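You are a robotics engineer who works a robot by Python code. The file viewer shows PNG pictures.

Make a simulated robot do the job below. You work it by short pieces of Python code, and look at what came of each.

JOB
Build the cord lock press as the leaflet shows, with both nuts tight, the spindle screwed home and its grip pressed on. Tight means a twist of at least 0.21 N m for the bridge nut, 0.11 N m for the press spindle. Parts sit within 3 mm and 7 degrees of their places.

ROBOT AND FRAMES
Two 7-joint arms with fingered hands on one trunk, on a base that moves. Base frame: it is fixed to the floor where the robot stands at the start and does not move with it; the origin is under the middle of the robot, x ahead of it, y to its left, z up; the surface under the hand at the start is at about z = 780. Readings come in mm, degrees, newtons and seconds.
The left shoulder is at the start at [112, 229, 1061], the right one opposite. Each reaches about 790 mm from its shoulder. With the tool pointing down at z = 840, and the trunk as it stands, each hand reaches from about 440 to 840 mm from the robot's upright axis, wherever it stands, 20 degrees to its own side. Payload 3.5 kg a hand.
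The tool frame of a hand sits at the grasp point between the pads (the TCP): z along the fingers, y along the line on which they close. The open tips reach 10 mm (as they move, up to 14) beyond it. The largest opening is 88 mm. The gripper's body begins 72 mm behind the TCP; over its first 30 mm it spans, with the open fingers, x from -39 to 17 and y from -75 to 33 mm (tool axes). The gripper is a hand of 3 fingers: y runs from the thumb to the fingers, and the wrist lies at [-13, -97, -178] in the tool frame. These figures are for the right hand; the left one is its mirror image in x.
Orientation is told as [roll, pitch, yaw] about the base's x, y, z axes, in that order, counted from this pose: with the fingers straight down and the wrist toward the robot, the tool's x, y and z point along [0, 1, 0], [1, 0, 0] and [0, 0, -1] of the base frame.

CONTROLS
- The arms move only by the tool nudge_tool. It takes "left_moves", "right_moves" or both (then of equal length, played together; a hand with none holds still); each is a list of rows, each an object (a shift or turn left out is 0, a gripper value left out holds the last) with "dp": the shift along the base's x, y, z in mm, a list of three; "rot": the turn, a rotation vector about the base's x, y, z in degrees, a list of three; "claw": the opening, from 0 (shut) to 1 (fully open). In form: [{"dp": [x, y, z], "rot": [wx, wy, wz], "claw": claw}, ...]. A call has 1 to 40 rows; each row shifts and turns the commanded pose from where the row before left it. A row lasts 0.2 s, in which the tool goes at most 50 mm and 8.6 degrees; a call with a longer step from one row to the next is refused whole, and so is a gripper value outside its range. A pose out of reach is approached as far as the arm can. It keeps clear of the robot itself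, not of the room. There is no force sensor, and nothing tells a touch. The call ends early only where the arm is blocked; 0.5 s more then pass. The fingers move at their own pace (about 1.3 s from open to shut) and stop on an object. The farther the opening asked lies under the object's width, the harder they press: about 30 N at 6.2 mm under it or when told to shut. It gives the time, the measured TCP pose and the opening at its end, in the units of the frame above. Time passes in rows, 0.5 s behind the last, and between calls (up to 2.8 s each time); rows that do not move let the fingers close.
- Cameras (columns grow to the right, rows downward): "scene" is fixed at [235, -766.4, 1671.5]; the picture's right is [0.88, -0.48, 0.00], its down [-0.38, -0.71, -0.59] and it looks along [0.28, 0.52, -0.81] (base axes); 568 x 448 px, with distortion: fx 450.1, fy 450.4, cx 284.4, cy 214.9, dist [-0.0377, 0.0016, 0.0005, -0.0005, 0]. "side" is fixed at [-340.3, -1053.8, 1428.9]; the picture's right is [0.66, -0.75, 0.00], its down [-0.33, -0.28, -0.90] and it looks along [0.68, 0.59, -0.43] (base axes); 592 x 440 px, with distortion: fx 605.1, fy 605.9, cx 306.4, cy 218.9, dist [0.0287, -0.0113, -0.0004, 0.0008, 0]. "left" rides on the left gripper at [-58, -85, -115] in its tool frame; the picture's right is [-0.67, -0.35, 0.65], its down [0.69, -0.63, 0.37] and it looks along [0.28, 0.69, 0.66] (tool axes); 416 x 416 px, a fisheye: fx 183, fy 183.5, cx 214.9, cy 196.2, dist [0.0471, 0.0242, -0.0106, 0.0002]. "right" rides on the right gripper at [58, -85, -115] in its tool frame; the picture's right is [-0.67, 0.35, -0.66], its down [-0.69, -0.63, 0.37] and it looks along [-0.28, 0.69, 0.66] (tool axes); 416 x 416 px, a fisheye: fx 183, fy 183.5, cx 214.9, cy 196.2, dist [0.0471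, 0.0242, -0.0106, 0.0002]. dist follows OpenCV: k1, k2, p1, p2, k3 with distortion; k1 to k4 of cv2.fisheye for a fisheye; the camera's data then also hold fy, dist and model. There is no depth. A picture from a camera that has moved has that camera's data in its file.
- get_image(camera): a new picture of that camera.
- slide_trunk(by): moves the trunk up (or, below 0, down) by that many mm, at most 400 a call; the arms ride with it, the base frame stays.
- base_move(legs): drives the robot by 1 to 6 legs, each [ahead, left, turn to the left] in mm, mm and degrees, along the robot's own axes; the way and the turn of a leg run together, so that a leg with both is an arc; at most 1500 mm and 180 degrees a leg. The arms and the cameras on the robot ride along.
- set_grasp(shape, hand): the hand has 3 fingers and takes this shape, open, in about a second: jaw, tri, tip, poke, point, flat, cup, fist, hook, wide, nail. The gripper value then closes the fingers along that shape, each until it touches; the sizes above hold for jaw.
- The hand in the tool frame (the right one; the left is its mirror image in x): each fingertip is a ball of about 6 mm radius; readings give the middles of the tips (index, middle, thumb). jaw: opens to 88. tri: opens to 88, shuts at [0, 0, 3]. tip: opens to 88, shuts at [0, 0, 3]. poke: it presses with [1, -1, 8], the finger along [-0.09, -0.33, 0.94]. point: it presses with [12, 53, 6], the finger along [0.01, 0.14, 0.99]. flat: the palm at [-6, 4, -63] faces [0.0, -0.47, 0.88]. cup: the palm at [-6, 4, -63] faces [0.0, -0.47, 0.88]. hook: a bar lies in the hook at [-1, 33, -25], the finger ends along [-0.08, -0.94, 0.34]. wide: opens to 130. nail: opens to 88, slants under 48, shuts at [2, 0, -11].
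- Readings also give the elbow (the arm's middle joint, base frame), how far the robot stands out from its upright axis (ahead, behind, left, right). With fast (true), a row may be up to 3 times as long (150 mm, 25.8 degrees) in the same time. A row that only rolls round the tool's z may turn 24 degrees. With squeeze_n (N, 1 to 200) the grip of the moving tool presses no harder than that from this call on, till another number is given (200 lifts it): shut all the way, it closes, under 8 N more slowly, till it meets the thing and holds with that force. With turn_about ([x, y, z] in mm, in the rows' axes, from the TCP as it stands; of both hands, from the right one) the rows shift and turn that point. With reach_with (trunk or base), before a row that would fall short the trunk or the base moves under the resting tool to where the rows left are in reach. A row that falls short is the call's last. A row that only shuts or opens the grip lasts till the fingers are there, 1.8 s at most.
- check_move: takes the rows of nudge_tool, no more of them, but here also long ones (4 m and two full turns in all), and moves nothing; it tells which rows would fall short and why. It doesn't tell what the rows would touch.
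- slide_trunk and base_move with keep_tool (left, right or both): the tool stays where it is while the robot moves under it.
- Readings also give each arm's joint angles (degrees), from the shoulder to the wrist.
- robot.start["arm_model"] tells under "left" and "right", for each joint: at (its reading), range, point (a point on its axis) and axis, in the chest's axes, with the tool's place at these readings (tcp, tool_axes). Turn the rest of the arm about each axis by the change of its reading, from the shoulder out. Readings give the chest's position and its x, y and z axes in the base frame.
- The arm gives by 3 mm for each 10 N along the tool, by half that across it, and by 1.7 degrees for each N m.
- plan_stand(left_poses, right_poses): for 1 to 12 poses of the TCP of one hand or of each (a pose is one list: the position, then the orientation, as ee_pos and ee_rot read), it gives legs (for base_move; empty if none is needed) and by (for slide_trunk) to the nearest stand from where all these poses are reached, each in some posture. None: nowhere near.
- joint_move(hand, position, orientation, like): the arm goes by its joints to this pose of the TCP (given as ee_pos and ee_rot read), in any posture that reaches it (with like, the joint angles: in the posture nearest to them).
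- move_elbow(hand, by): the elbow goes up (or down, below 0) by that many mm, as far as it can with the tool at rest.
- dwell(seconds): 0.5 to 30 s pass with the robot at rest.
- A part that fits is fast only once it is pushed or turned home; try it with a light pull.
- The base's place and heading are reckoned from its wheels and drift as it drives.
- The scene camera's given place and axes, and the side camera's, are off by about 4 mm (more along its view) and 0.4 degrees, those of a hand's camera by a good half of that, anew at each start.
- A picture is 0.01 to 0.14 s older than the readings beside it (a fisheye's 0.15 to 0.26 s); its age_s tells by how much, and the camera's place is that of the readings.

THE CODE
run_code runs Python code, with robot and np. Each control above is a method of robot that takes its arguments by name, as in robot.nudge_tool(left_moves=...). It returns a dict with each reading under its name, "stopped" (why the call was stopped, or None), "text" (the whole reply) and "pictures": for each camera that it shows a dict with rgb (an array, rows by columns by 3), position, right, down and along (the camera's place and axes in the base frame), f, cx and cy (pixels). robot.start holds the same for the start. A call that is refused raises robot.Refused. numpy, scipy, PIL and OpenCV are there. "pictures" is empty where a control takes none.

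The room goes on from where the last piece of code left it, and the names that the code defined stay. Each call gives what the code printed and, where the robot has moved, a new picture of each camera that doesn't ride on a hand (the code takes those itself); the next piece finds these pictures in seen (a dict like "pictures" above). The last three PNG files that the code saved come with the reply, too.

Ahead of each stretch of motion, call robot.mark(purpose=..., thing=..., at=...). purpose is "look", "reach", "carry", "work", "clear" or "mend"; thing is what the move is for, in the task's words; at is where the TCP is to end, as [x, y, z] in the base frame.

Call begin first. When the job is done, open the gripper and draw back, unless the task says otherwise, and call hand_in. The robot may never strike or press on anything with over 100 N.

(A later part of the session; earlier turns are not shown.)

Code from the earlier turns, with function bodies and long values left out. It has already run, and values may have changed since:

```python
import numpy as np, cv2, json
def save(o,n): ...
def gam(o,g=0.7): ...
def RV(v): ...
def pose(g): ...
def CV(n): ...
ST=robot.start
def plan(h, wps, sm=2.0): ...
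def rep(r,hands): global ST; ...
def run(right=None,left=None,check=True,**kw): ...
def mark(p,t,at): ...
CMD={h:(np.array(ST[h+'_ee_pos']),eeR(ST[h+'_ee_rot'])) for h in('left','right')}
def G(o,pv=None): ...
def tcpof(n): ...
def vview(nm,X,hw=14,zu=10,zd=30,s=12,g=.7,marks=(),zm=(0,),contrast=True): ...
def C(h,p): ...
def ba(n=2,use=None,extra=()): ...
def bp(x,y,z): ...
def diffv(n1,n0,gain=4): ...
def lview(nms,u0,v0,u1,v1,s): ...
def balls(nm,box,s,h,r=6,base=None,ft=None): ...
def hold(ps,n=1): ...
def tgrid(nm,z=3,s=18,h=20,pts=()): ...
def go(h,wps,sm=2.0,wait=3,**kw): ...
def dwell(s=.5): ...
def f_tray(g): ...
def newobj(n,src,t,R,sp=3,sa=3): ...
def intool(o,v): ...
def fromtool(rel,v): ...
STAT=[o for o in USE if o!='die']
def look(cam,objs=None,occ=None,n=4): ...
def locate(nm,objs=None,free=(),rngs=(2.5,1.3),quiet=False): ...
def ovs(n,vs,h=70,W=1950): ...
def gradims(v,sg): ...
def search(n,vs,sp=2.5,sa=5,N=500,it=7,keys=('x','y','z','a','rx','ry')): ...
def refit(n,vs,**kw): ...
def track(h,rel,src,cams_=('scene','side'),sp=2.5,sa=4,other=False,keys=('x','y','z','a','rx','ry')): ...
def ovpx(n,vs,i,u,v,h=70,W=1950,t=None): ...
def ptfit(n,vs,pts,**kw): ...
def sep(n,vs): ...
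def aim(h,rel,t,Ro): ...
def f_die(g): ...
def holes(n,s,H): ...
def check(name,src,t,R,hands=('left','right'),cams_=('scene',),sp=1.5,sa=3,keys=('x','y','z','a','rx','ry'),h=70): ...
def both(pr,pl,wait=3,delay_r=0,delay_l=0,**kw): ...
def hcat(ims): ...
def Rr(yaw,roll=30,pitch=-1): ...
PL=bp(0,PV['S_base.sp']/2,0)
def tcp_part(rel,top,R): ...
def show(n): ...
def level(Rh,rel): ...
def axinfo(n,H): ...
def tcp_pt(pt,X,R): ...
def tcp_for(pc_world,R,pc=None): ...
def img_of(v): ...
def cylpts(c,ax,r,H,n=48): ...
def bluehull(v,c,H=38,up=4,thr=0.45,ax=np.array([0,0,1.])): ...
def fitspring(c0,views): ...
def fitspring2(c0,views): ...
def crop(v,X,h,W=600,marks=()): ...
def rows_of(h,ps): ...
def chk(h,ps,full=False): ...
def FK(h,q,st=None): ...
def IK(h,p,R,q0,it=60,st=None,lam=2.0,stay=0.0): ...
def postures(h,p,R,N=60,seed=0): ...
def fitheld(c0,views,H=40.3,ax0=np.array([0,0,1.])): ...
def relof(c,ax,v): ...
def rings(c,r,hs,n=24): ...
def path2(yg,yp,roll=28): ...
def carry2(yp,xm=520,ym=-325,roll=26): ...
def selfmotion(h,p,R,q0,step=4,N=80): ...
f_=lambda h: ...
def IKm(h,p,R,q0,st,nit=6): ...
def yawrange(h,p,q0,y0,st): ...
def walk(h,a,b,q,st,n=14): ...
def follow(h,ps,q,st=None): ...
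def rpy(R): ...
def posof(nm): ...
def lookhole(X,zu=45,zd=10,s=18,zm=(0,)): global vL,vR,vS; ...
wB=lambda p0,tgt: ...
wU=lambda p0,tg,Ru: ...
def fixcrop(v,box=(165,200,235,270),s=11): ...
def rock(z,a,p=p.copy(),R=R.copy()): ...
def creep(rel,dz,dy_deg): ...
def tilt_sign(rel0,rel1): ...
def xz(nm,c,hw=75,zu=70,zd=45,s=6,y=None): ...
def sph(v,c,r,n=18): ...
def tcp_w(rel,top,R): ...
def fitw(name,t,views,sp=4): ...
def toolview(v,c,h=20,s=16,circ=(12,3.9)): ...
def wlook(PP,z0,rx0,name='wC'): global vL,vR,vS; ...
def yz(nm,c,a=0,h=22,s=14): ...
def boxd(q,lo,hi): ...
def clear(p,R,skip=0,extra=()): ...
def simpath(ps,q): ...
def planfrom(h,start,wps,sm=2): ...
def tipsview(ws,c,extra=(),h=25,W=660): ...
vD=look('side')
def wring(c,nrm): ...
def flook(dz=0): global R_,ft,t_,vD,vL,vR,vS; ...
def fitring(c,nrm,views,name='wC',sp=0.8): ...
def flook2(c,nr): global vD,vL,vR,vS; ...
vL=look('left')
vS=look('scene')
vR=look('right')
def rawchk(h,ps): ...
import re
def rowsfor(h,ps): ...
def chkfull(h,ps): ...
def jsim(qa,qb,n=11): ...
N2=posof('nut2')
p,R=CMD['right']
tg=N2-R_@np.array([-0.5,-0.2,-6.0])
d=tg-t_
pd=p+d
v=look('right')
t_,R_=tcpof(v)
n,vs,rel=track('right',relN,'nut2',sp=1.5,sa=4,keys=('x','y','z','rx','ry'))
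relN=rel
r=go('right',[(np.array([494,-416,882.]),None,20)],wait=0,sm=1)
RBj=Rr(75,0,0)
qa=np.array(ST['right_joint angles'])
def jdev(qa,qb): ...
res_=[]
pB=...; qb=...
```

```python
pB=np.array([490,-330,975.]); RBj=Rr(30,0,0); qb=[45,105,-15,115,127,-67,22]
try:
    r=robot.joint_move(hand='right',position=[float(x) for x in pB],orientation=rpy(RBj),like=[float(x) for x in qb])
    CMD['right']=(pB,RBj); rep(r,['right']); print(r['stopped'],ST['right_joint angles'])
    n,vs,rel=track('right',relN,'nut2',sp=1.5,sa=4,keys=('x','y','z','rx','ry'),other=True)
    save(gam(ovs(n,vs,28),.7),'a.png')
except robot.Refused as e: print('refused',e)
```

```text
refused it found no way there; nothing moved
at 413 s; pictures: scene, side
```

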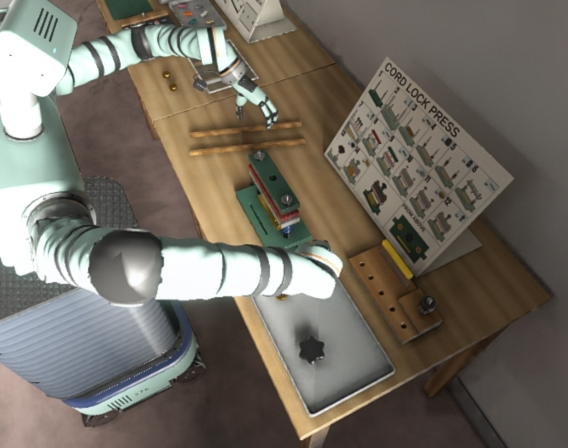

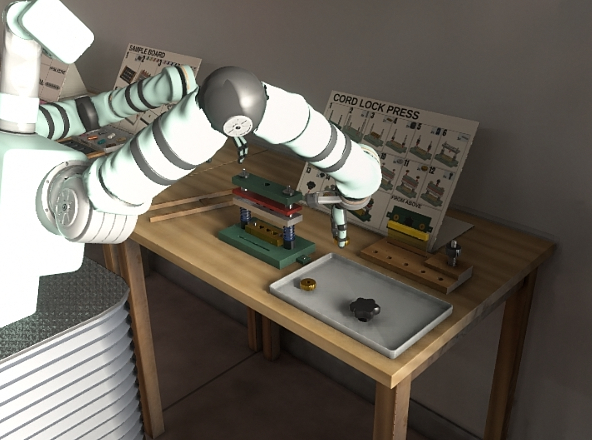

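```python
cands=[((480,-400,900),10,[39,123,-35,120,110,-36,29]),((520,-400,950),10,[24,106,1,109,114,-66,36]),((480,-400,900),30,[-1,94,23,111,120,-68,9]),((490,-330,975),10,[42,106,-9,122,113,-75,55]),((500,-260,1000),10,[73,88,-26,124,114,-101,77])]
for pB,yB,qb in cands:
    try:
        RBj=Rr(yB,0,0)
        r=robot.joint_move(hand='right',position=[float(x) for x in pB],orientation=rpy(RBj),like=[float(x) for x in qb])
        CMD['right']=(np.array(pB,float),RBj); rep(r,['right']); print(pB,r['stopped'],ST['right_joint angles'])
        n,vs,rel=track('right',relN,'nut2',sp=1.5,sa=4,keys=('x','y','z','rx','ry'),other=True)
        save(gam(ovs(n,vs,28),.7),'a.png'); break
    except robot.Refused as e: print(pB,yB,'refused',e)
```

```text
(480, -400, 900) 10 refused it found no way there; nothing moved
(520, -400, 950) 10 refused it found no way there; nothing moved
(480, -400, 900) 30 refused it found no way there; nothing moved
(490, -330, 975) 10 refused it found no way there; nothing moved
(500, -260, 1000) 10 refused it found no way there; nothing moved
at 413 s; pictures: scene, side
```

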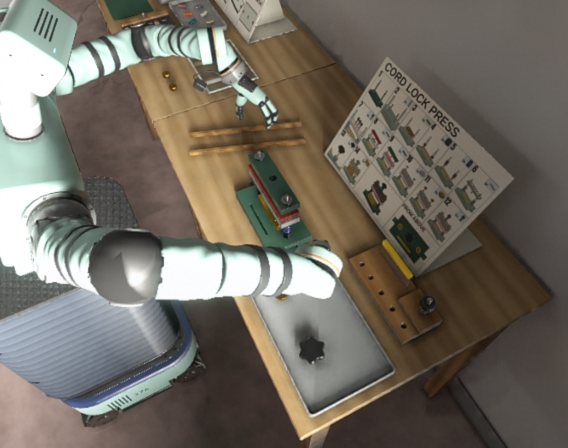

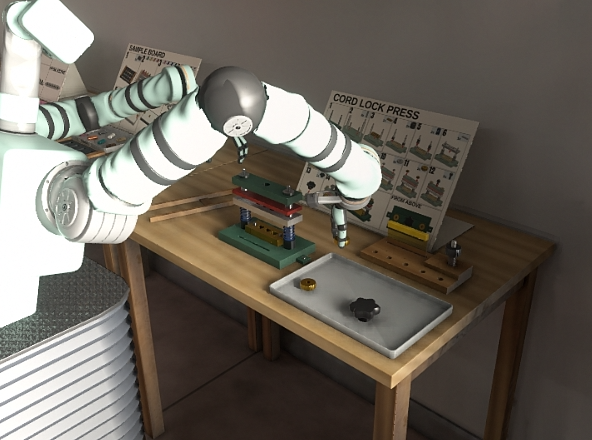

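```python
from scipy.optimize import least_squares
lo_,hi_=np.array(robot.start['arm_model']['right']['range']).T
def solve_j6(p,q0,j6=0.,wt=1.0):
    def f(q):
        o=FK('right',q,ST); z=o[1][:,2]
        return np.r_[(o[0]-p)*0.5,wt*np.degrees(z[:2]),(q[5]-j6),(q-q0)*0.01]
    s=least_squares(f,np.clip(q0,lo_+5,hi_-5),bounds=(lo_+4,hi_-4)); o=FK('right',s.x,ST)
    return s.x,o
for p_ in ((494,-416,880),(450,-400,880),(420,-380,870),(450,-350,900),(400,-400,900),(400,-330,880),(450,-400,950)):
    q,o=solve_j6(np.array(p_,float),qa)
    print(p_,np.round(q),np.round(o[0]),np.round(rpy(o[1])))
```

```text
(494, -416, 880) [  2. 143. -21. 118. -33.   2. 168.] [ 493. -416.  878.] [ 0. -3.  4.]
(450, -400, 880) [ 15. 143. -32. 127. -34.   1. 163.] [ 450. -400.  878.] [ 0. -3.  8.]
(420, -380, 870) [ 20. 143. -37. 134. -15.   1. 138.] [ 420. -380.  869.] [ 0. -1. 13.]
(450, -350, 900) [ 19. 143. -28. 132. -43.   3. 168.] [ 450. -350.  897.] [ 0. -5. 17.]
(400, -400, 900) [ 42. 143. -56. 137. -52.   4. 168.] [ 403. -399.  893.] [ 0. -6. 11.]
(400, -330, 880) [ 25. 143. -36. 140. -33.   2. 150.] [ 402. -330.  877.] [ 0. -2. 23.]
(450, -400, 950) [ 38. 143. -44. 130. -45.   7. 168.] [ 453. -399.  941.] [  0. -11.   9.]
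at 413 s; pictures: none, as the robot has not moved
```

```python
def testpath(mid,PP=PL,y0=100):
    A=plan('right',mid,1)
    A=A[-1:] if False else A
    tail=[[np.array([495,-290,985.]),Rr(30,0,0),None],[PP+[0,0,170],Rr(60,0,0),None],[PP+[0,0,150],Rr(y0,0,0),None]]+[[PP+[0,0,145],Rr(y,0,0),None] for y in (60,20,-20,-60)]
    t=chkfull('right',A+tail); m=re.search(r'row (\d+)',t)
    return len(A),(int(m.group(1))-len(A) if m else 'OK'),t[t.find('(row'):][:60]
for pm in ((480,-400,885),(440,-385,885)):
  for yw,rl,pt in ((-10,0,-8),(-10,-10,-10),(-10,10,-10),(0,0,-18),(-25,0,-8),(10,-10,-20),(-20,10,-15),(0,15,-15)):
    print(pm,yw,rl,pt,testpath([(np.array(pm,float),Rr(yw,rl,pt),20)]))
```

```text
(480, -400, 885) -10 0 -8 (9, 3, '(row 12: joint 2 at its end (1 is at the shoulder); short by')
(480, -400, 885) -10 -10 -10 (9, 3, '(row 12: joint 2 at its end (1 is at the shoulder); short by')
(480, -400, 885) -10 10 -10 (9, 3, '(row 12: joint 2 at its end (1 is at the shoulder); short by')
(480, -400, 885) 0 0 -18 (8, 5, '(row 13: joint 5, 7 at its end (1 is at the shoulder); short')
(480, -400, 885) -25 0 -8 (11, 3, '(row 14: joint 2 at its end (1 is at the shoulder); short by')
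(480, -400, 885) 10 -10 -20 (7, 5, '(row 12: joint 5, 7 at its end (1 is at the shoulder); short')
(480, -400, 885) -20 10 -15 (10, 3, '(row 13: joint 2 at its end (1 is at the shoulder); short by')
(480, -400, 885) 0 15 -15 (8, 3, '(row 11: joint 2 at its end (1 is at the shoulder); short by')
(440, -385, 885) -10 0 -8 (9, 3, '(row 12: joint 2 at its end (1 is at the shoulder); short by')
(440, -385, 885) -10 -10 -10 (9, 3, '(row 12: joint 2 at its end (1 is at the shoulder); short by')
(440, -385, 885) -10 10 -10 (9, 5, '(row 14: joint 5, 7 at its end (1 is at the shoulder); short')
(440, -385, 885) 0 0 -18 (8, 5, '(row 13: joint 5, 7 at its end (1 is at the shoulder); short')
(440, -385, 885) -25 0 -8 (11, 3, '(row 14: joint 2 at its end (1 is at the shoulder); short by')
(440, -385, 885) 10 -10 -20 (7, 5, '(row 12: joint 5, 7 at its end (1 is at the shoulder); short')
(440, -385, 885) -20 10 -15 (10, 3, '(row 13: joint 2 at its end (1 is at the shoulder); short by')
(440, -385, 885) 0 15 -15 (8, 5, '(row 13: joint 5, 7 at its end (1 is at the shoulder); short')
at 413 s; pictures: scene, side
```

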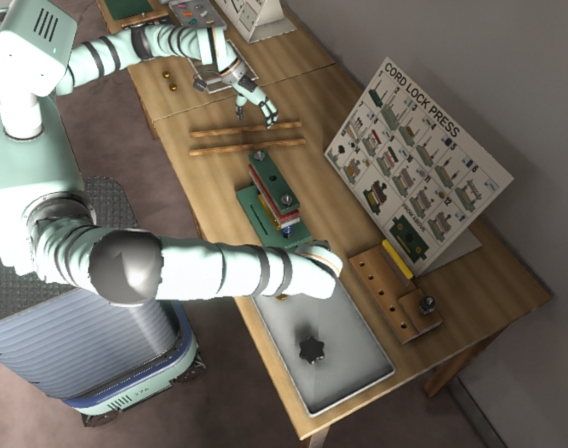

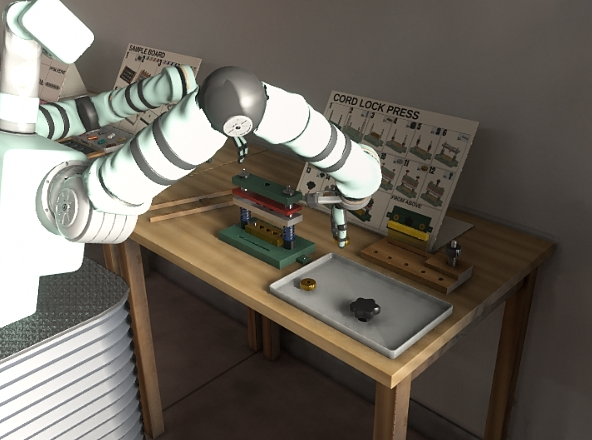

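```python
import time
rg=np.random.default_rng(1); good=[]; t00=time.time(); cnt={}
for i in range(170):
    pm1=np.array([rg.uniform(440,500),rg.uniform(-420,-370),rg.uniform(880,920)])
    pm2=np.array([rg.uniform(440,520),rg.uniform(-400,-330),rg.uniform(900,970)])
    a1=(rg.uniform(-15,25),rg.uniform(-15,15),rg.uniform(-25,-5)); a2=(rg.uniform(-30,30),rg.uniform(-25,20),rg.uniform(-22,5))
    mid=[(pm1,Rr(*a1),25),(pm2,Rr(*a2),25)]
    try: res1=testpath(mid)
    except robot.Refused as e: continue
    cnt[res1[1]]=cnt.get(res1[1],0)+1
    if res1[1]=='OK' or res1[1]>=7: good.append((res1,np.round(pm1),np.round(a1),np.round(pm2),np.round(a2),mid))
    if time.time()-t00>200: break
print(i,cnt,round(time.time()-t00))
for g_ in sorted(good,key=lambda g:g[0][0])[:15]: print(g_[:5])
```

```text
169 {3: 70, 5: 41, -7: 1, 0: 2, 'OK': 39, -1: 5, 1: 1, -6: 1, -4: 3, -5: 2, -3: 2, -2: 3} 148
((10, 'OK', ']'), array([ 500., -408.,  890.]), array([ 13., -11., -17.]), array([ 446., -382.,  953.]), array([ -5.,   5., -10.]))
((10, 'OK', ']'), array([ 498., -381.,  912.]), array([ 13.,   0., -23.]), array([ 501., -358.,  964.]), array([ -1., -15., -18.]))
((10, 'OK', ']'), array([ 472., -417.,  904.]), array([ 10.,  -2., -24.]), array([ 460., -385.,  965.]), array([ -8.,  14., -14.]))
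((10, 'OK', ']'), array([ 464., -375.,  881.]), array([ -1.,  10., -18.]), array([ 464., -347.,  911.]), array([-15.,  15., -20.]))
((11, 'OK', ']'), array([ 496., -389.,  885.]), array([ 10.,   3., -24.]), array([ 449., -367.,  906.]), array([18., 10.,  3.]))
((11, 'OK', ']'), array([ 446., -383.,  894.]), array([  9.,  -9., -11.]), array([ 443., -391.,  956.]), array([-22.,   5.,  -4.]))
((11, 'OK', ']'), array([ 478., -403.,  912.]), array([  3.,   3., -23.]), array([ 451., -368.,  959.]), array([-13.,  18.,  -4.]))
((11, 'OK', ']'), array([ 469., -398.,  886.]), array([ 17., -14., -24.]), array([ 445., -352.,  965.]), array([ 1.,  1., -6.]))
((11, 'OK', ']'), array([ 449., -418.,  897.]), array([ 20., -12., -20.]), array([ 457., -367.,  957.]), array([-12., -17.,  -9.]))
((11, 'OK', ']'), array([ 454., -379.,  884.]), array([ 17.,  -4., -16.]), array([ 480., -363.,  901.]), array([-20.,  -7., -10.]))
((11, 'OK', ']'), array([ 475., -416.,  884.]), array([ 16.,  -9., -23.]), array([ 518., -343.,  947.]), array([-11.,   9.,  -2.]))
((12, 'OK', ']'), array([ 442., -411.,  907.]), array([ -9.,   0., -22.]), array([ 486., -389.,  967.]), array([ 13., -13., -18.]))
((12, 'OK', ']'), array([ 496., -375.,  909.]), array([ 17.,   0., -20.]), array([ 494., -350.,  940.]), array([-24.,  16.,  -2.]))
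((12, 'OK', ']'), array([ 489., -408.,  912.]), array([  3.,  13., -24.]), array([ 491., -344.,  928.]), array([-21.,  19.,   3.]))
((12, 'OK', ']'), array([ 458., -403.,  888.]), array([ -4.,  14., -17.]), array([ 517., -344.,  932.]), array([-17.,  -6.,  -3.]))
at 413 s; pictures: scene, side
```

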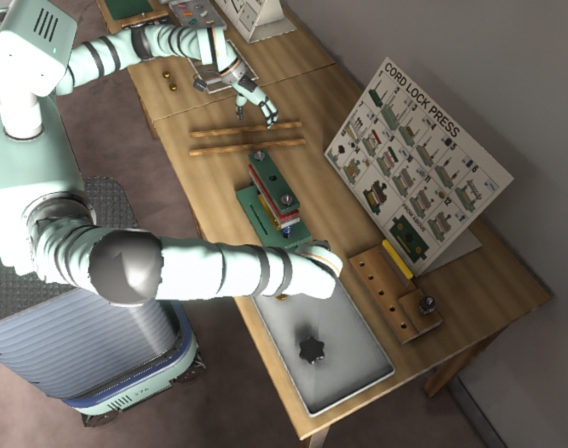

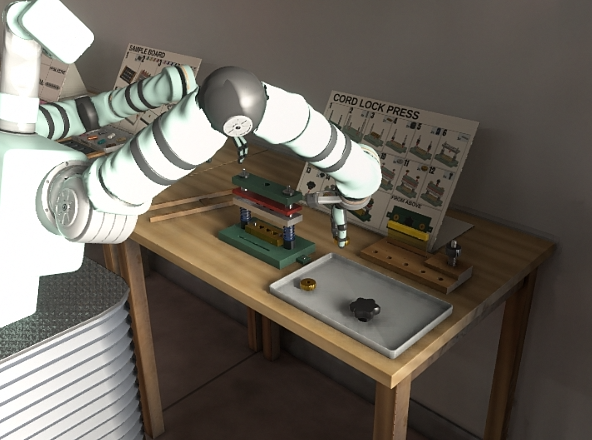

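```python
mid=[(np.array([476,-402,905.]),Rr(8,0,-23),25),(np.array([468,-365,958.]),Rr(-10,8,-12),25)]
oks=[testpath(mid)[1]]
for k in range(4):
    m2=[(p_+rg.normal(0,3,3),RV(rg.normal(0,1.5,3))@R_1,s_) for p_,R_1,s_ in mid]; oks.append(testpath(m2)[1])
print(oks)
if all(o=='OK' for o in oks):
    A=plan('right',mid,1); print(min(clear(a_,b_)[0] for a_,b_,c_ in A))
    r=run(right=A); print(ST['right_joint angles'])
    tail=[[np.array([495,-290,985.]),Rr(30,0,0),None],[PL+[0,0,170],Rr(60,0,0),None],[PL+[0,0,150],Rr(100,0,0),None]]+[[PL+[0,0,145],Rr(y,0,0),None] for y in (60,20,-20,-60)]
    print(chk('right',tail))
```

```text
['OK', 'OK', 'OK', 'OK', 'OK']
87.5
t 415.6 right [468.9, -365.9, 955.7] [8.0, -11.9, -9.6] err [ 0.9 -0.9 -2.3] [0.02 0.1  0.4 ] w 19.7 [[8.6, 14.8, 4.4], [-7.0, 17.0, 3.9], [1.5, -18.3, 1.9]]
[42.1, 139.7, -35.6, 136.0, 73.6, -24.6, 87.3]
every row is in reach
at 416 s; pictures: scene, side
```

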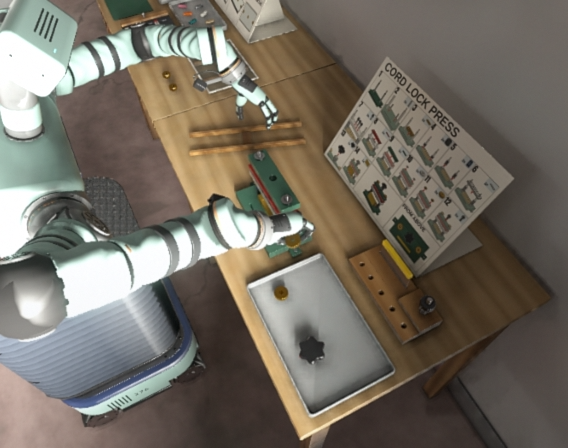

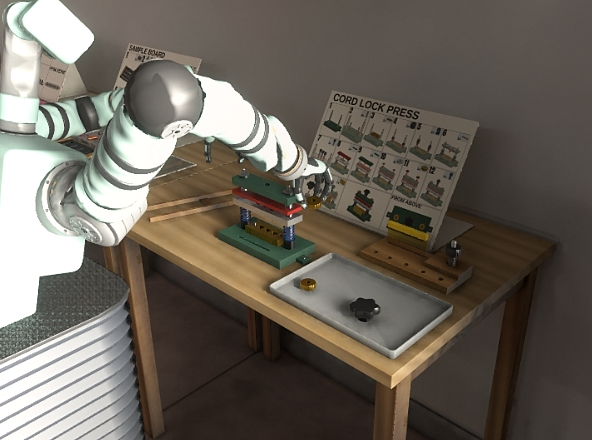

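```python
Rh=Rr(95,0,0)
ph=PL+[0,0,143.2+15+4]-Rh@relN[0]-np.array([0.5,0.3,-1.8])
A=plan('right',[(np.array([492,-290,982.]),Rr(25,2,-2),30),(np.array([512,-175,980.]),Rr(72,0,0),30),(ph,Rh,16)],2)
print(len(A),chk('right',A+[[ph,Rr(y,0,0),None] for y in (60,20,-20)]))
r=run(right=hold(A,3)); print(ST['right_joint angles'])
def nlook(PP,rel,src='nut2',zu=28,zd=16):
    global vR,vL,vS,vD
    n,vs,rel=track('right',rel,src,sp=1.5,sa=4,keys=('x','y','z','rx','ry'),other=True)
    vR,vS,vD,vL=vs; t,Rm=pose(G(n)); print('top',t-PP-[0,0,143.2],'bottom',t-15*Rm[:,2]-PP-[0,0,143.2])
    save(gam(ovs(n,vs,26),.7),'a.png')
    save(hcat([vview(w,PP+[0,0,143.2],hw=20,zu=zu,zd=zd,s=12) for w in (vR,vL,vS,vD)]),'b.png')
    return rel
relN=nlook(PL,relN)
```

```text
17 every row is in reach
t 419.6 right [515.4, -122.2, 962.2] [0.2, 0.0, 95.0] err [-0.16  0.68 -0.83] [-0.02  0.2   0.  ] w 19.4 [[7.7, 14.1, 4.1], [-7.4, 16.6, 2.9], [1.0, -18.8, 3.2]]
[81.0, 55.4, -32.0, 98.4, 141.7, -108.7, 0.9]
{'right407': (123, 0.17)}
right407 res [-0.04 -0.04 -0.24  0.01 -0.3   0.11] true [ 515.71 -122.3   961.83] off [ 0.15  0.58 -1.19] [ 0.01 -0.12  0.06]
{'left410': (259, 0.18)}
left410 res [ 0.16  0.94  0.15  0.22 -0.    0.15] true [562.27  -9.04 927.36] off [-1.73  0.96  2.36] [ 0.19 -0.01  0.23]
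{'right407': (32, 0.33), 'side409': (27, 0.21)}
nut2_407 {'x': 519.12, 'y': -122.99, 'z': 966.85, 'a': 50.3, 'rx': -2.71, 'ry': 4.04}
in tool [-3.35 -0.99 -5.01] [ 4.94 -0.88 44.73] {'right407': 32, 'scene408': 0, 'side409': 27, 'left410': 0}
top [ 0.82 -0.08 19.77] bottom [ 0.69 -1.35  4.82]
at 420 s; pictures: scene, side, a.png, b.png
```

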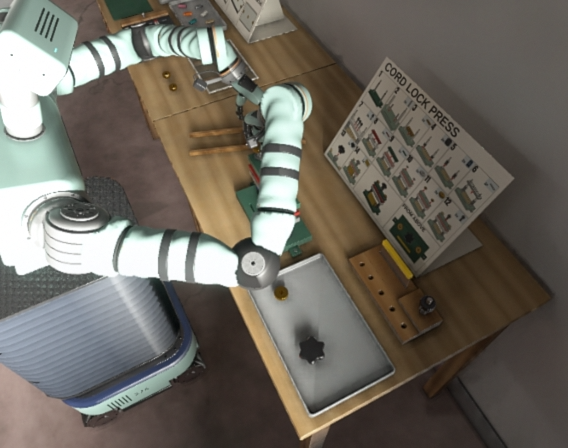

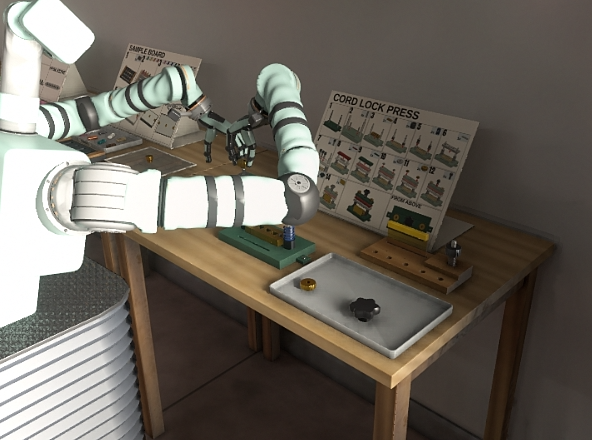

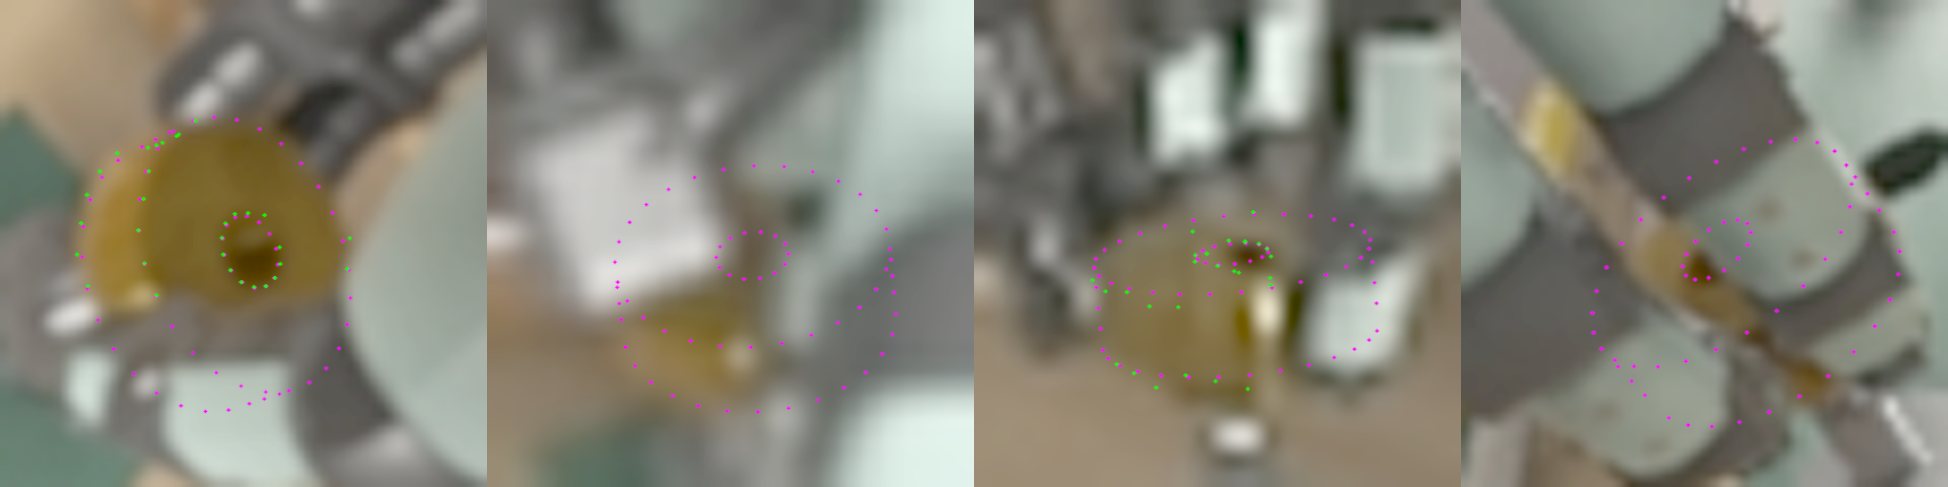

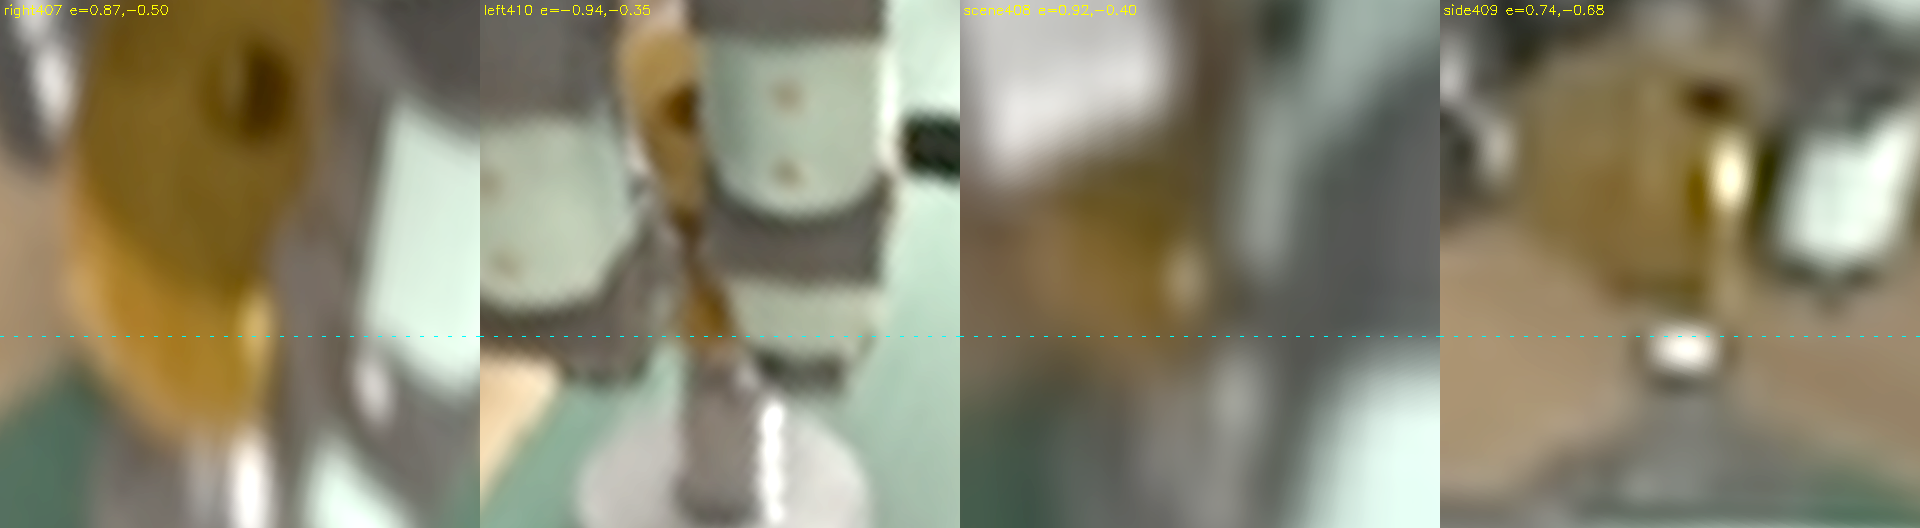

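```python
p,R=CMD['right']
ps=[[p+np.array(d),R,None] for d in ([-0.8,0.7,-2],[-0.8,0.7,-4],[-0.8,0.7,-5.5],[-0.8,0.7,-7],[-0.8,0.7,-8])]
r=run(right=hold(ps,3))
relN=nlook(PL,relN,zu=24,zd=20)
```

```text
t 421.3 right [515.5, -121.4, 953.3] [0.2, 0.1, 94.9] err [ 0.74  0.78 -1.73] [-0.12  0.19 -0.1 ] w 19.4 [[7.7, 14.1, 4.1], [-7.4, 16.6, 2.9], [1.0, -18.8, 3.2]]
{'right411': (127, 0.15)}
right411 res [-0.   -0.31  0.86  0.06 -0.31 -0.02] true [ 515.47 -122.05  954.12] off [ 0.72  0.13 -0.91] [-0.02 -0.13 -0.05]
{'left414': (254, 0.19)}
left414 res [0.18 1.03 0.15 0.22 0.01 0.15] true [562.19  -9.1  927.42] off [-1.81  0.9   2.42] [ 0.19 -0.    0.22]
{'right411': (31, 0.37), 'side413': (27, 0.18)}
nut2_411 {'x': 518.41, 'y': -122.27, 'z': 958.87, 'a': 50.09, 'rx': 1.81, 'ry': 3.28}
in tool [-2.92 -0.48 -4.75] [ 2.42  3.13 44.84] {'right411': 31, 'scene412': 0, 'side413': 27, 'left414': 0}
top [ 0.11  0.64 11.79] bottom [-0.8   0.29 -3.17]
at 421 s; pictures: scene, side, a.png, b.png
```

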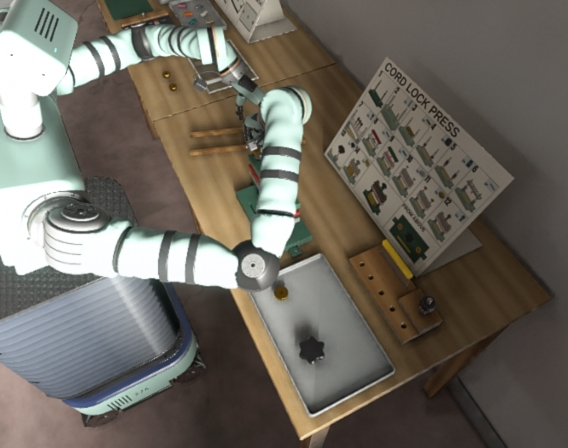

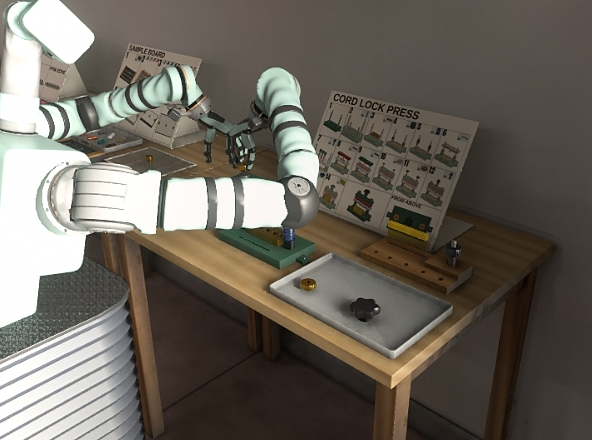

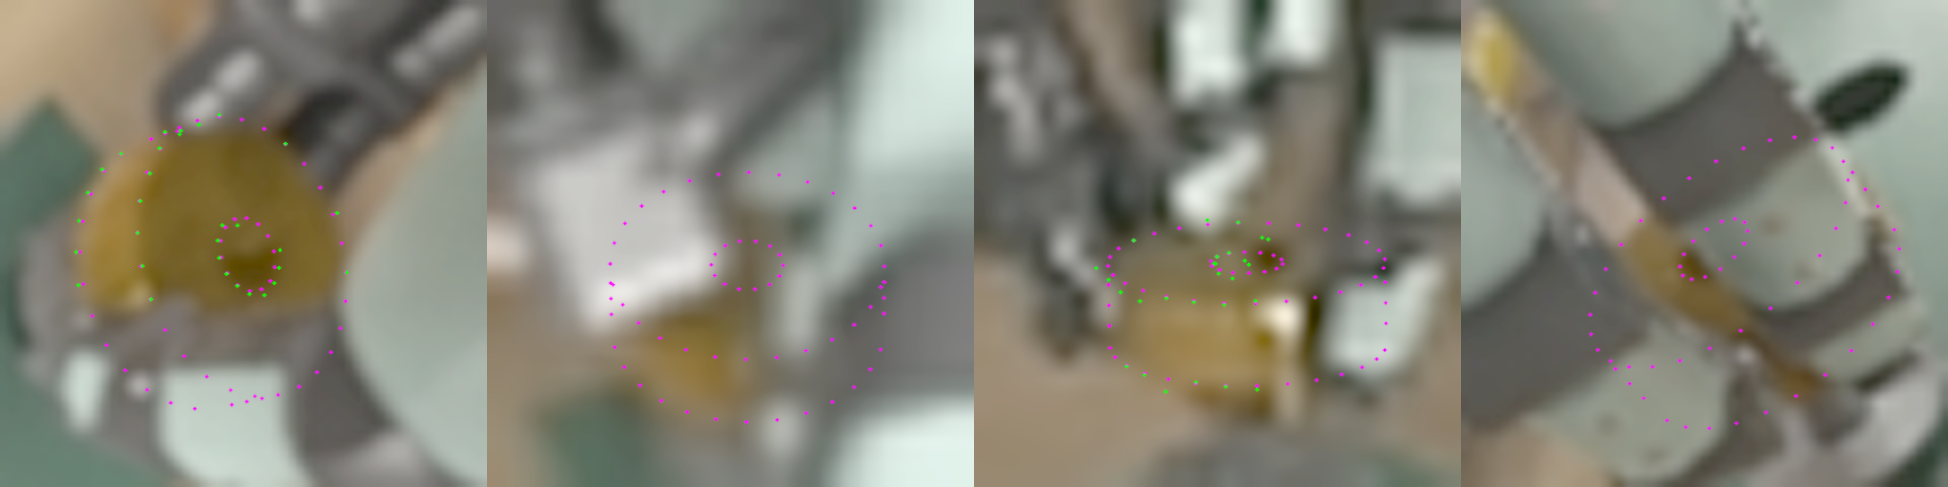

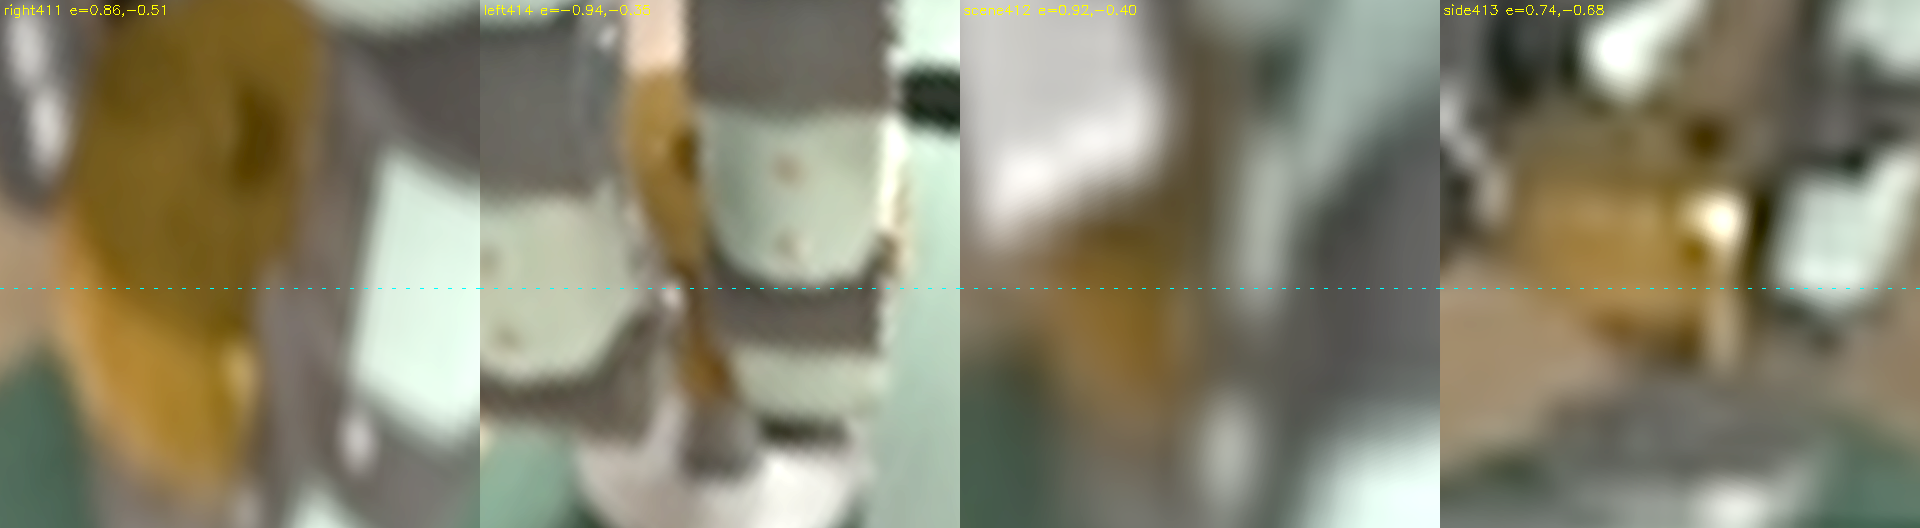

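```python
p,R=CMD['right']
ps=[[p+np.array(d),R,None] for d in ([0,0,-1.5],[0,0,-3],[0,0,-4])]
r=run(right=hold(ps,3))
relN=nlook(PL,relN,zu=20,zd=24)
```

```text
t 422.6 right [513.8, -122.6, 948.7] [0.2, 0.0, 94.9] err [-0.96 -0.42 -2.33] [-0.02  0.2  -0.1 ] w 19.9 [[8.0, 12.9, 3.5], [-7.6, 16.4, 3.1], [1.0, -18.8, 3.2]]
{'right415': (124, 0.18)}
right415 res [ 0.3   0.46  0.33  0.07 -0.34  0.04] true [ 514.3  -122.35  949.41] off [-0.46 -0.17 -1.61] [ 0.04 -0.15 -0.03]
{'left418': (248, 0.17)}
left418 res [0.19 1.07 0.13 0.22 0.02 0.15] true [562.3   -9.25 927.39] off [-1.7   0.75  2.39] [0.2  0.01 0.22]
{'right415': (31, 0.26), 'side417': (30, 0.12)}
nut2_415 {'x': 516.98, 'y': -123.13, 'z': 954.72, 'a': 50.16, 'rx': 1.35, 'ry': 2.51}
in tool [-2.62 -1.01 -5.3 ] [ 1.94  2.39 44.8 ] {'right415': 31, 'scene416': 0, 'side417': 30, 'left418': 0}
top [-1.32 -0.22  7.64] bottom [-2.01 -0.49 -7.34]
at 423 s; pictures: scene, side, a.png, b.png
```

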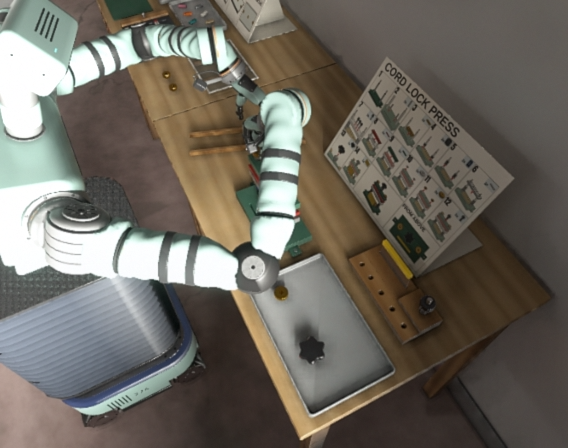

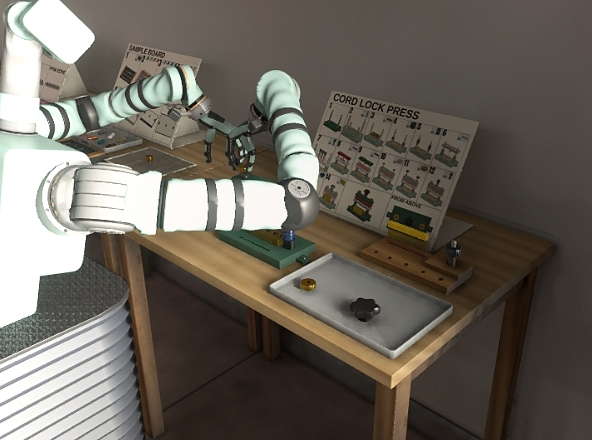

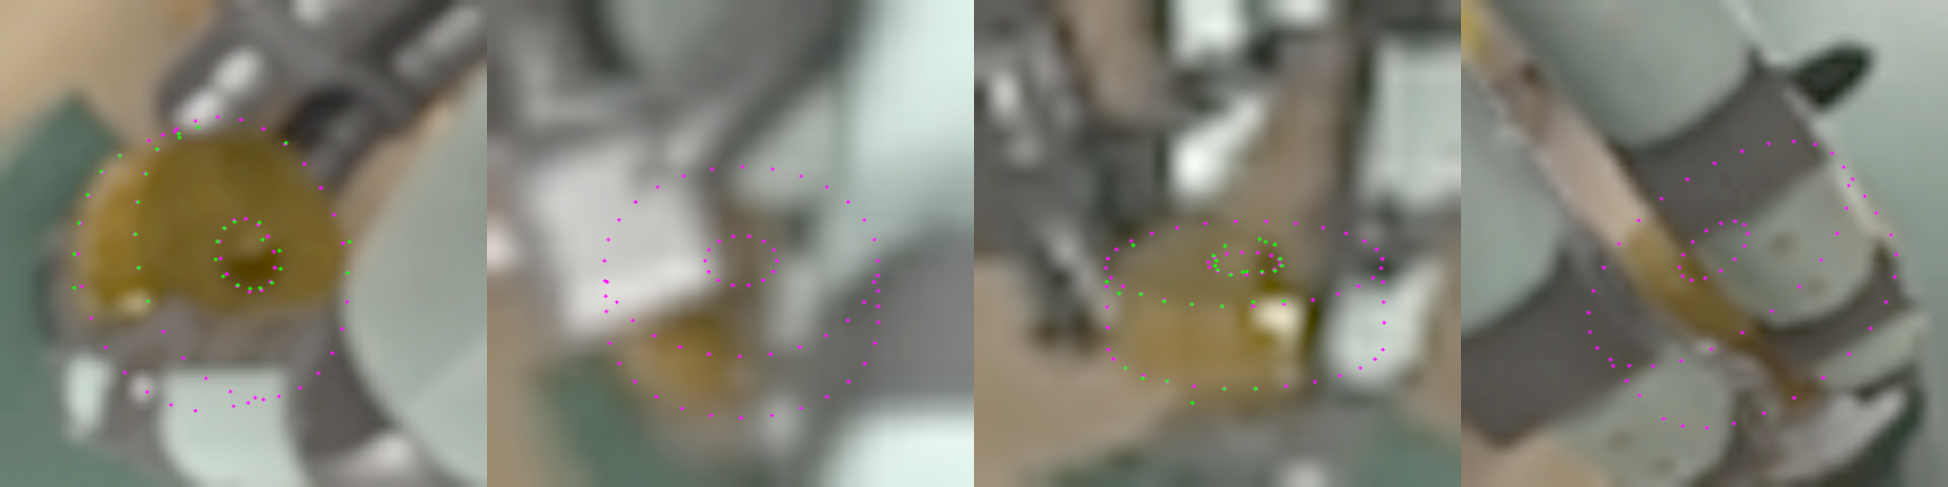

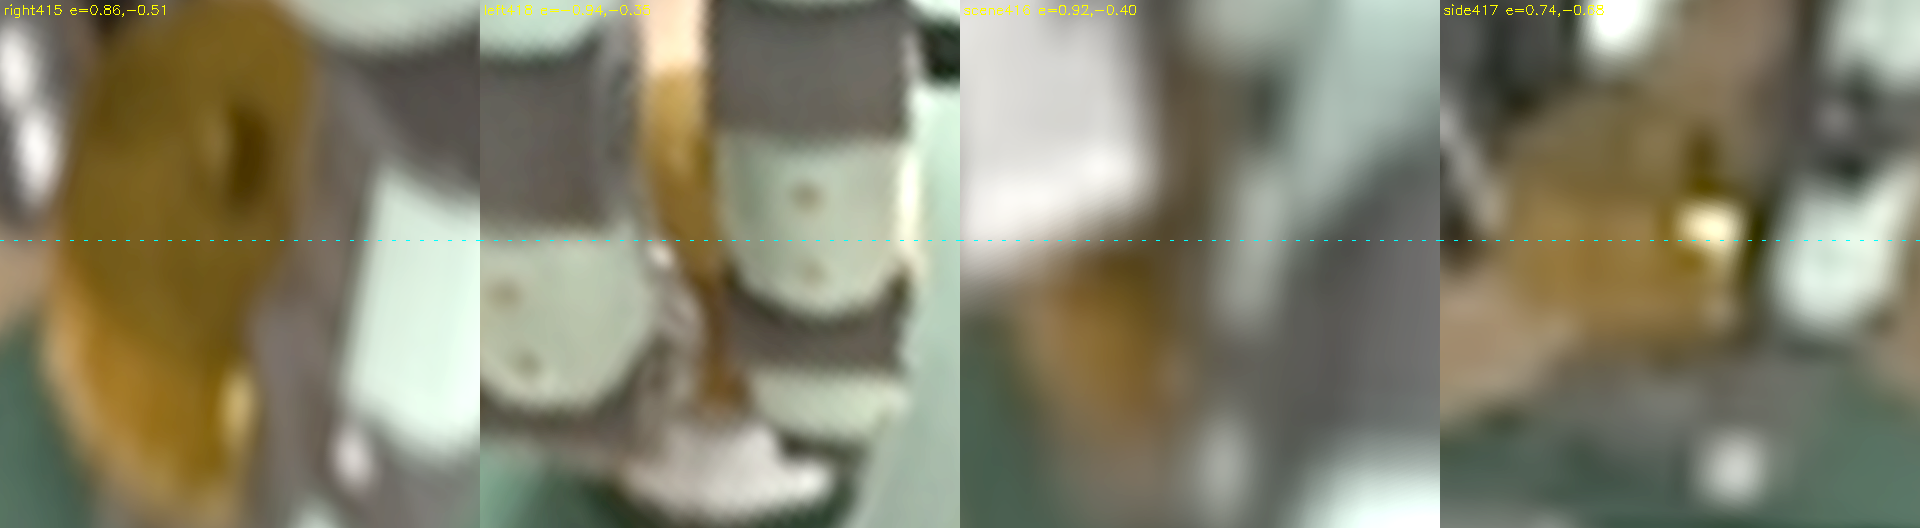

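```python
p,R=CMD['right']
ps=[[p+np.array(d),R,None] for d in ([0.7,0.2,-1.5],[0.7,0.2,-3],[0.7,0.2,-4.5])]
r=run(right=hold(ps,3))
relN=nlook(PL,relN,zu=16,zd=28)
```

```text
t 423.9 right [514.5, -121.9, 947.8] [0.1, -0.1, 95.0] err [-0.96  0.08  1.27] [0.09 0.11 0.  ] w 20.6 [[8.0, 12.9, 3.5], [-7.6, 16.4, 3.1], [1.0, -18.8, 3.2]]
{'right419': (122, 0.17)}
right419 res [-0.1   0.24  0.56  0.04 -0.26 -0.02] true [ 514.74 -122.02  948.27] off [-0.71 -0.04  1.75] [ 0.16 -0.18 -0.  ]
{'left422': (250, 0.17)}
left422 res [-0.18 -0.33 -0.26  0.22  0.03  0.11] true [561.53  -9.13 927.58] off [-2.47  0.87  2.58] [ 0.2  -0.02  0.22]
{'right419': (30, 0.26), 'side421': (29, 0.16)}
nut2_419 {'x': 517.43, 'y': -122.74, 'z': 954.07, 'a': 50.22, 'rx': 3.03, 'ry': 2.77}
in tool [-2.63 -0.94 -5.8 ] [ 1.65  4.08 44.76] {'right419': 30, 'scene420': 0, 'side421': 29, 'left422': 0}
top [-0.87  0.17  7.  ] bottom [-1.94  0.12 -7.96]
at 424 s; pictures: scene, side, a.png, b.png
```

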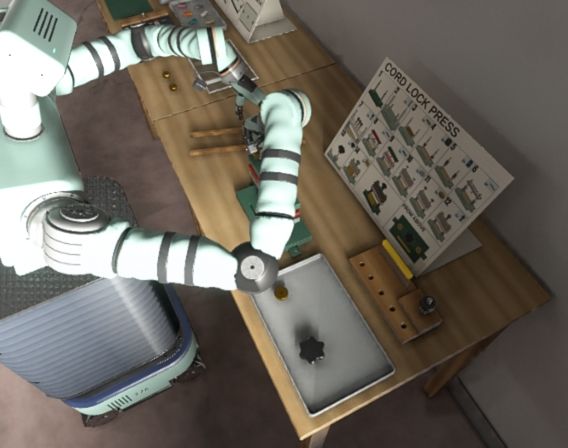

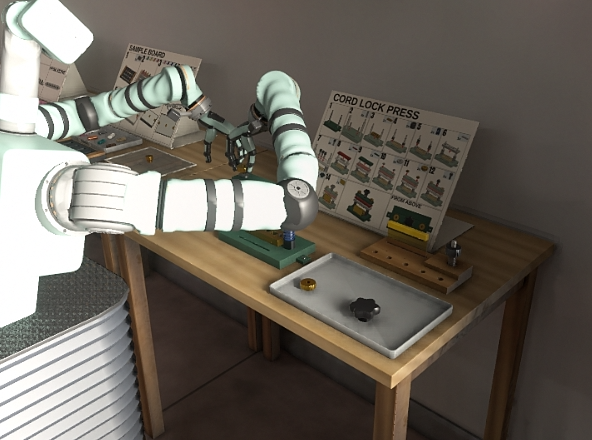

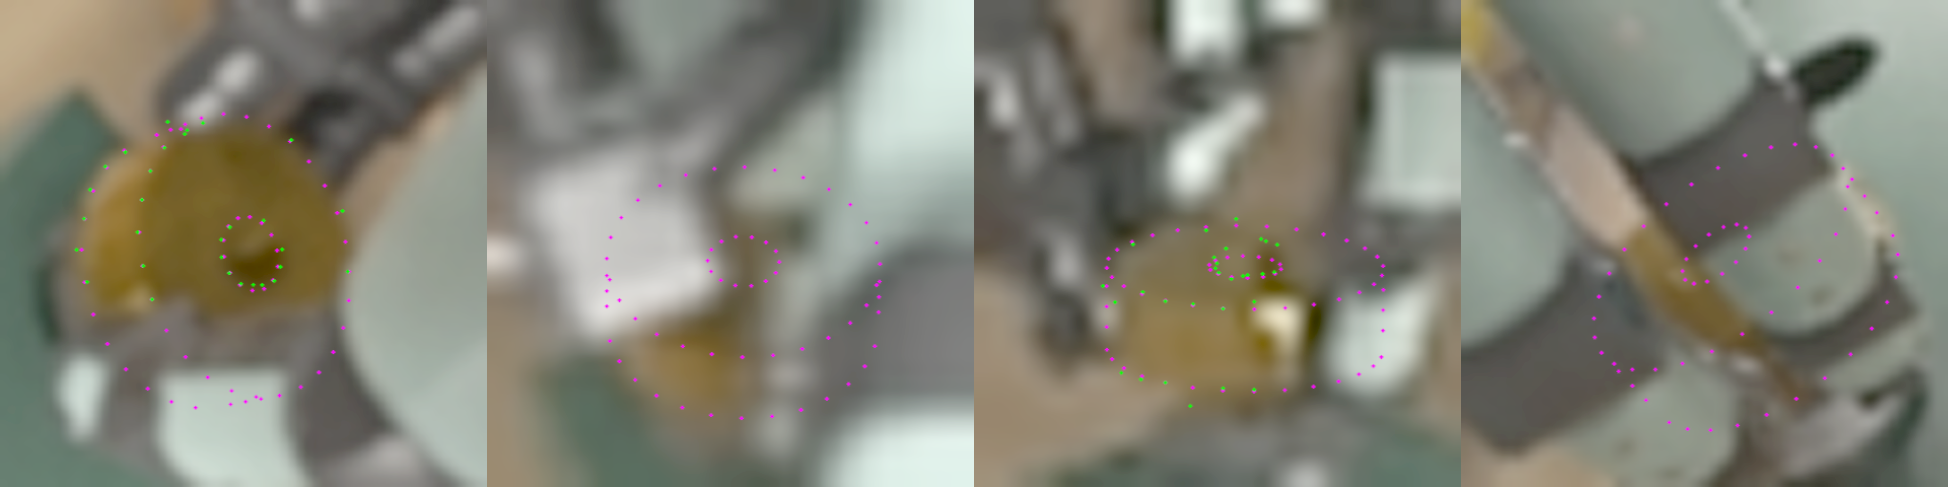

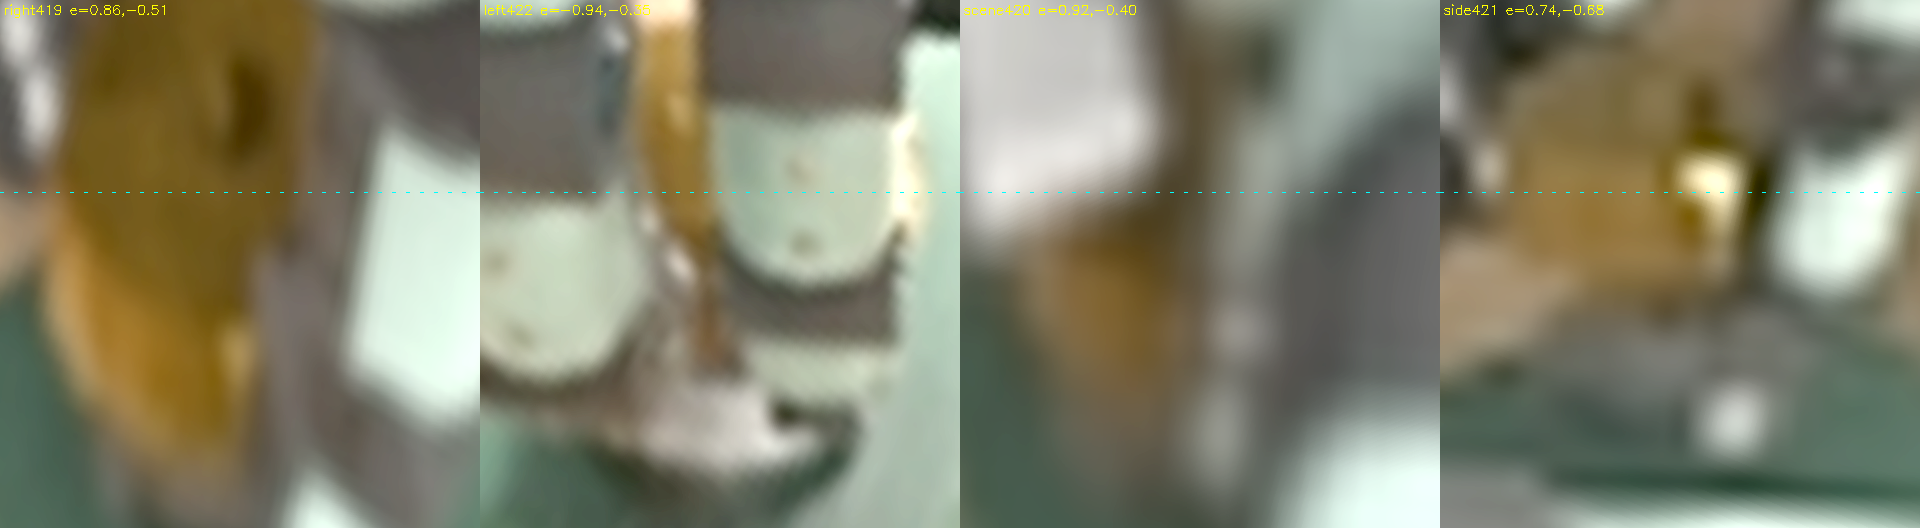

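```python
mark('work','bridge nut',list(PL+[0,0,143]))
p,R=CMD['right']
cT=np.array([-2.8,-1.0,0])
AX=p+R@cT; print(AX,PL)   # stud axis in commanded coordinates
def turn_rows(AX,cT,y0,y1,z0,z1,step=16,ramp=True,dAX=(0,0)):
    n=int(np.ceil(abs(y1-y0)/step))+(1 if ramp else 0)
    w=np.ones(n)
    if ramp and n>2: w[0]=w[-1]=0.5
    f=np.cumsum(w)/w.sum(); out=[]
    for k in f:
        R1=Rr(y0+(y1-y0)*k,0,0); c=np.array([AX[0]+dAX[0]*k,AX[1]+dAX[1]*k,z0+(z1-z0)*k]); out.append([c-R1@cT,R1,None])
    return out
A=turn_rows(AX,cT,95,-20,p[2]+1.0,p[2]+0.8)
try: print(chkfull('right',A)[:200])
except robot.Refused as e: print('refused',e)
for y in (-40,-60,-80,-90):
    print(y,chkfull('right',A+turn_rows(AX,cT,-20,y,p[2],p[2]))[:160])
```

```text
[ 518.33 -122.73  946.53] [ 518.3  -122.91  803.88]
every row is in reach
right fingertips at the last pose, as now bent (base frame): [[535.0, -117.0, 943.0], [532.0, -133.0, 943.0], [502.0, -113.0, 943.0]]
-40 every row is in reach
right fingertips at the last pose, as now bent (base frame): [[536.0, -124.0, 942.0], [528.0, -137.0, 942.0], [506.0, -108.0, 942.0]]
-60 every row is in reach
right fingertips at the last pose, as now bent (base frame): [[534.0, -129.0, 942.0], [523.0, -140.0, 942.0], [512.0, -105.0, 942.0]]
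-80 every row is in reach
right fingertips at the last pose, as now bent (base frame): [[531.0, -135.0, 942.0], [517.0, -140.0, 942.0], [519.0, -104.0, 942.0]]
-90 every row is in reach
right fingertips at the last pose, as now bent (base frame): [[529.0, -137.0, 942.0], [514.0, -140.0, 942.0], [522.0, -105.0, 942.0]]
at 424 s; pictures: scene, side
```

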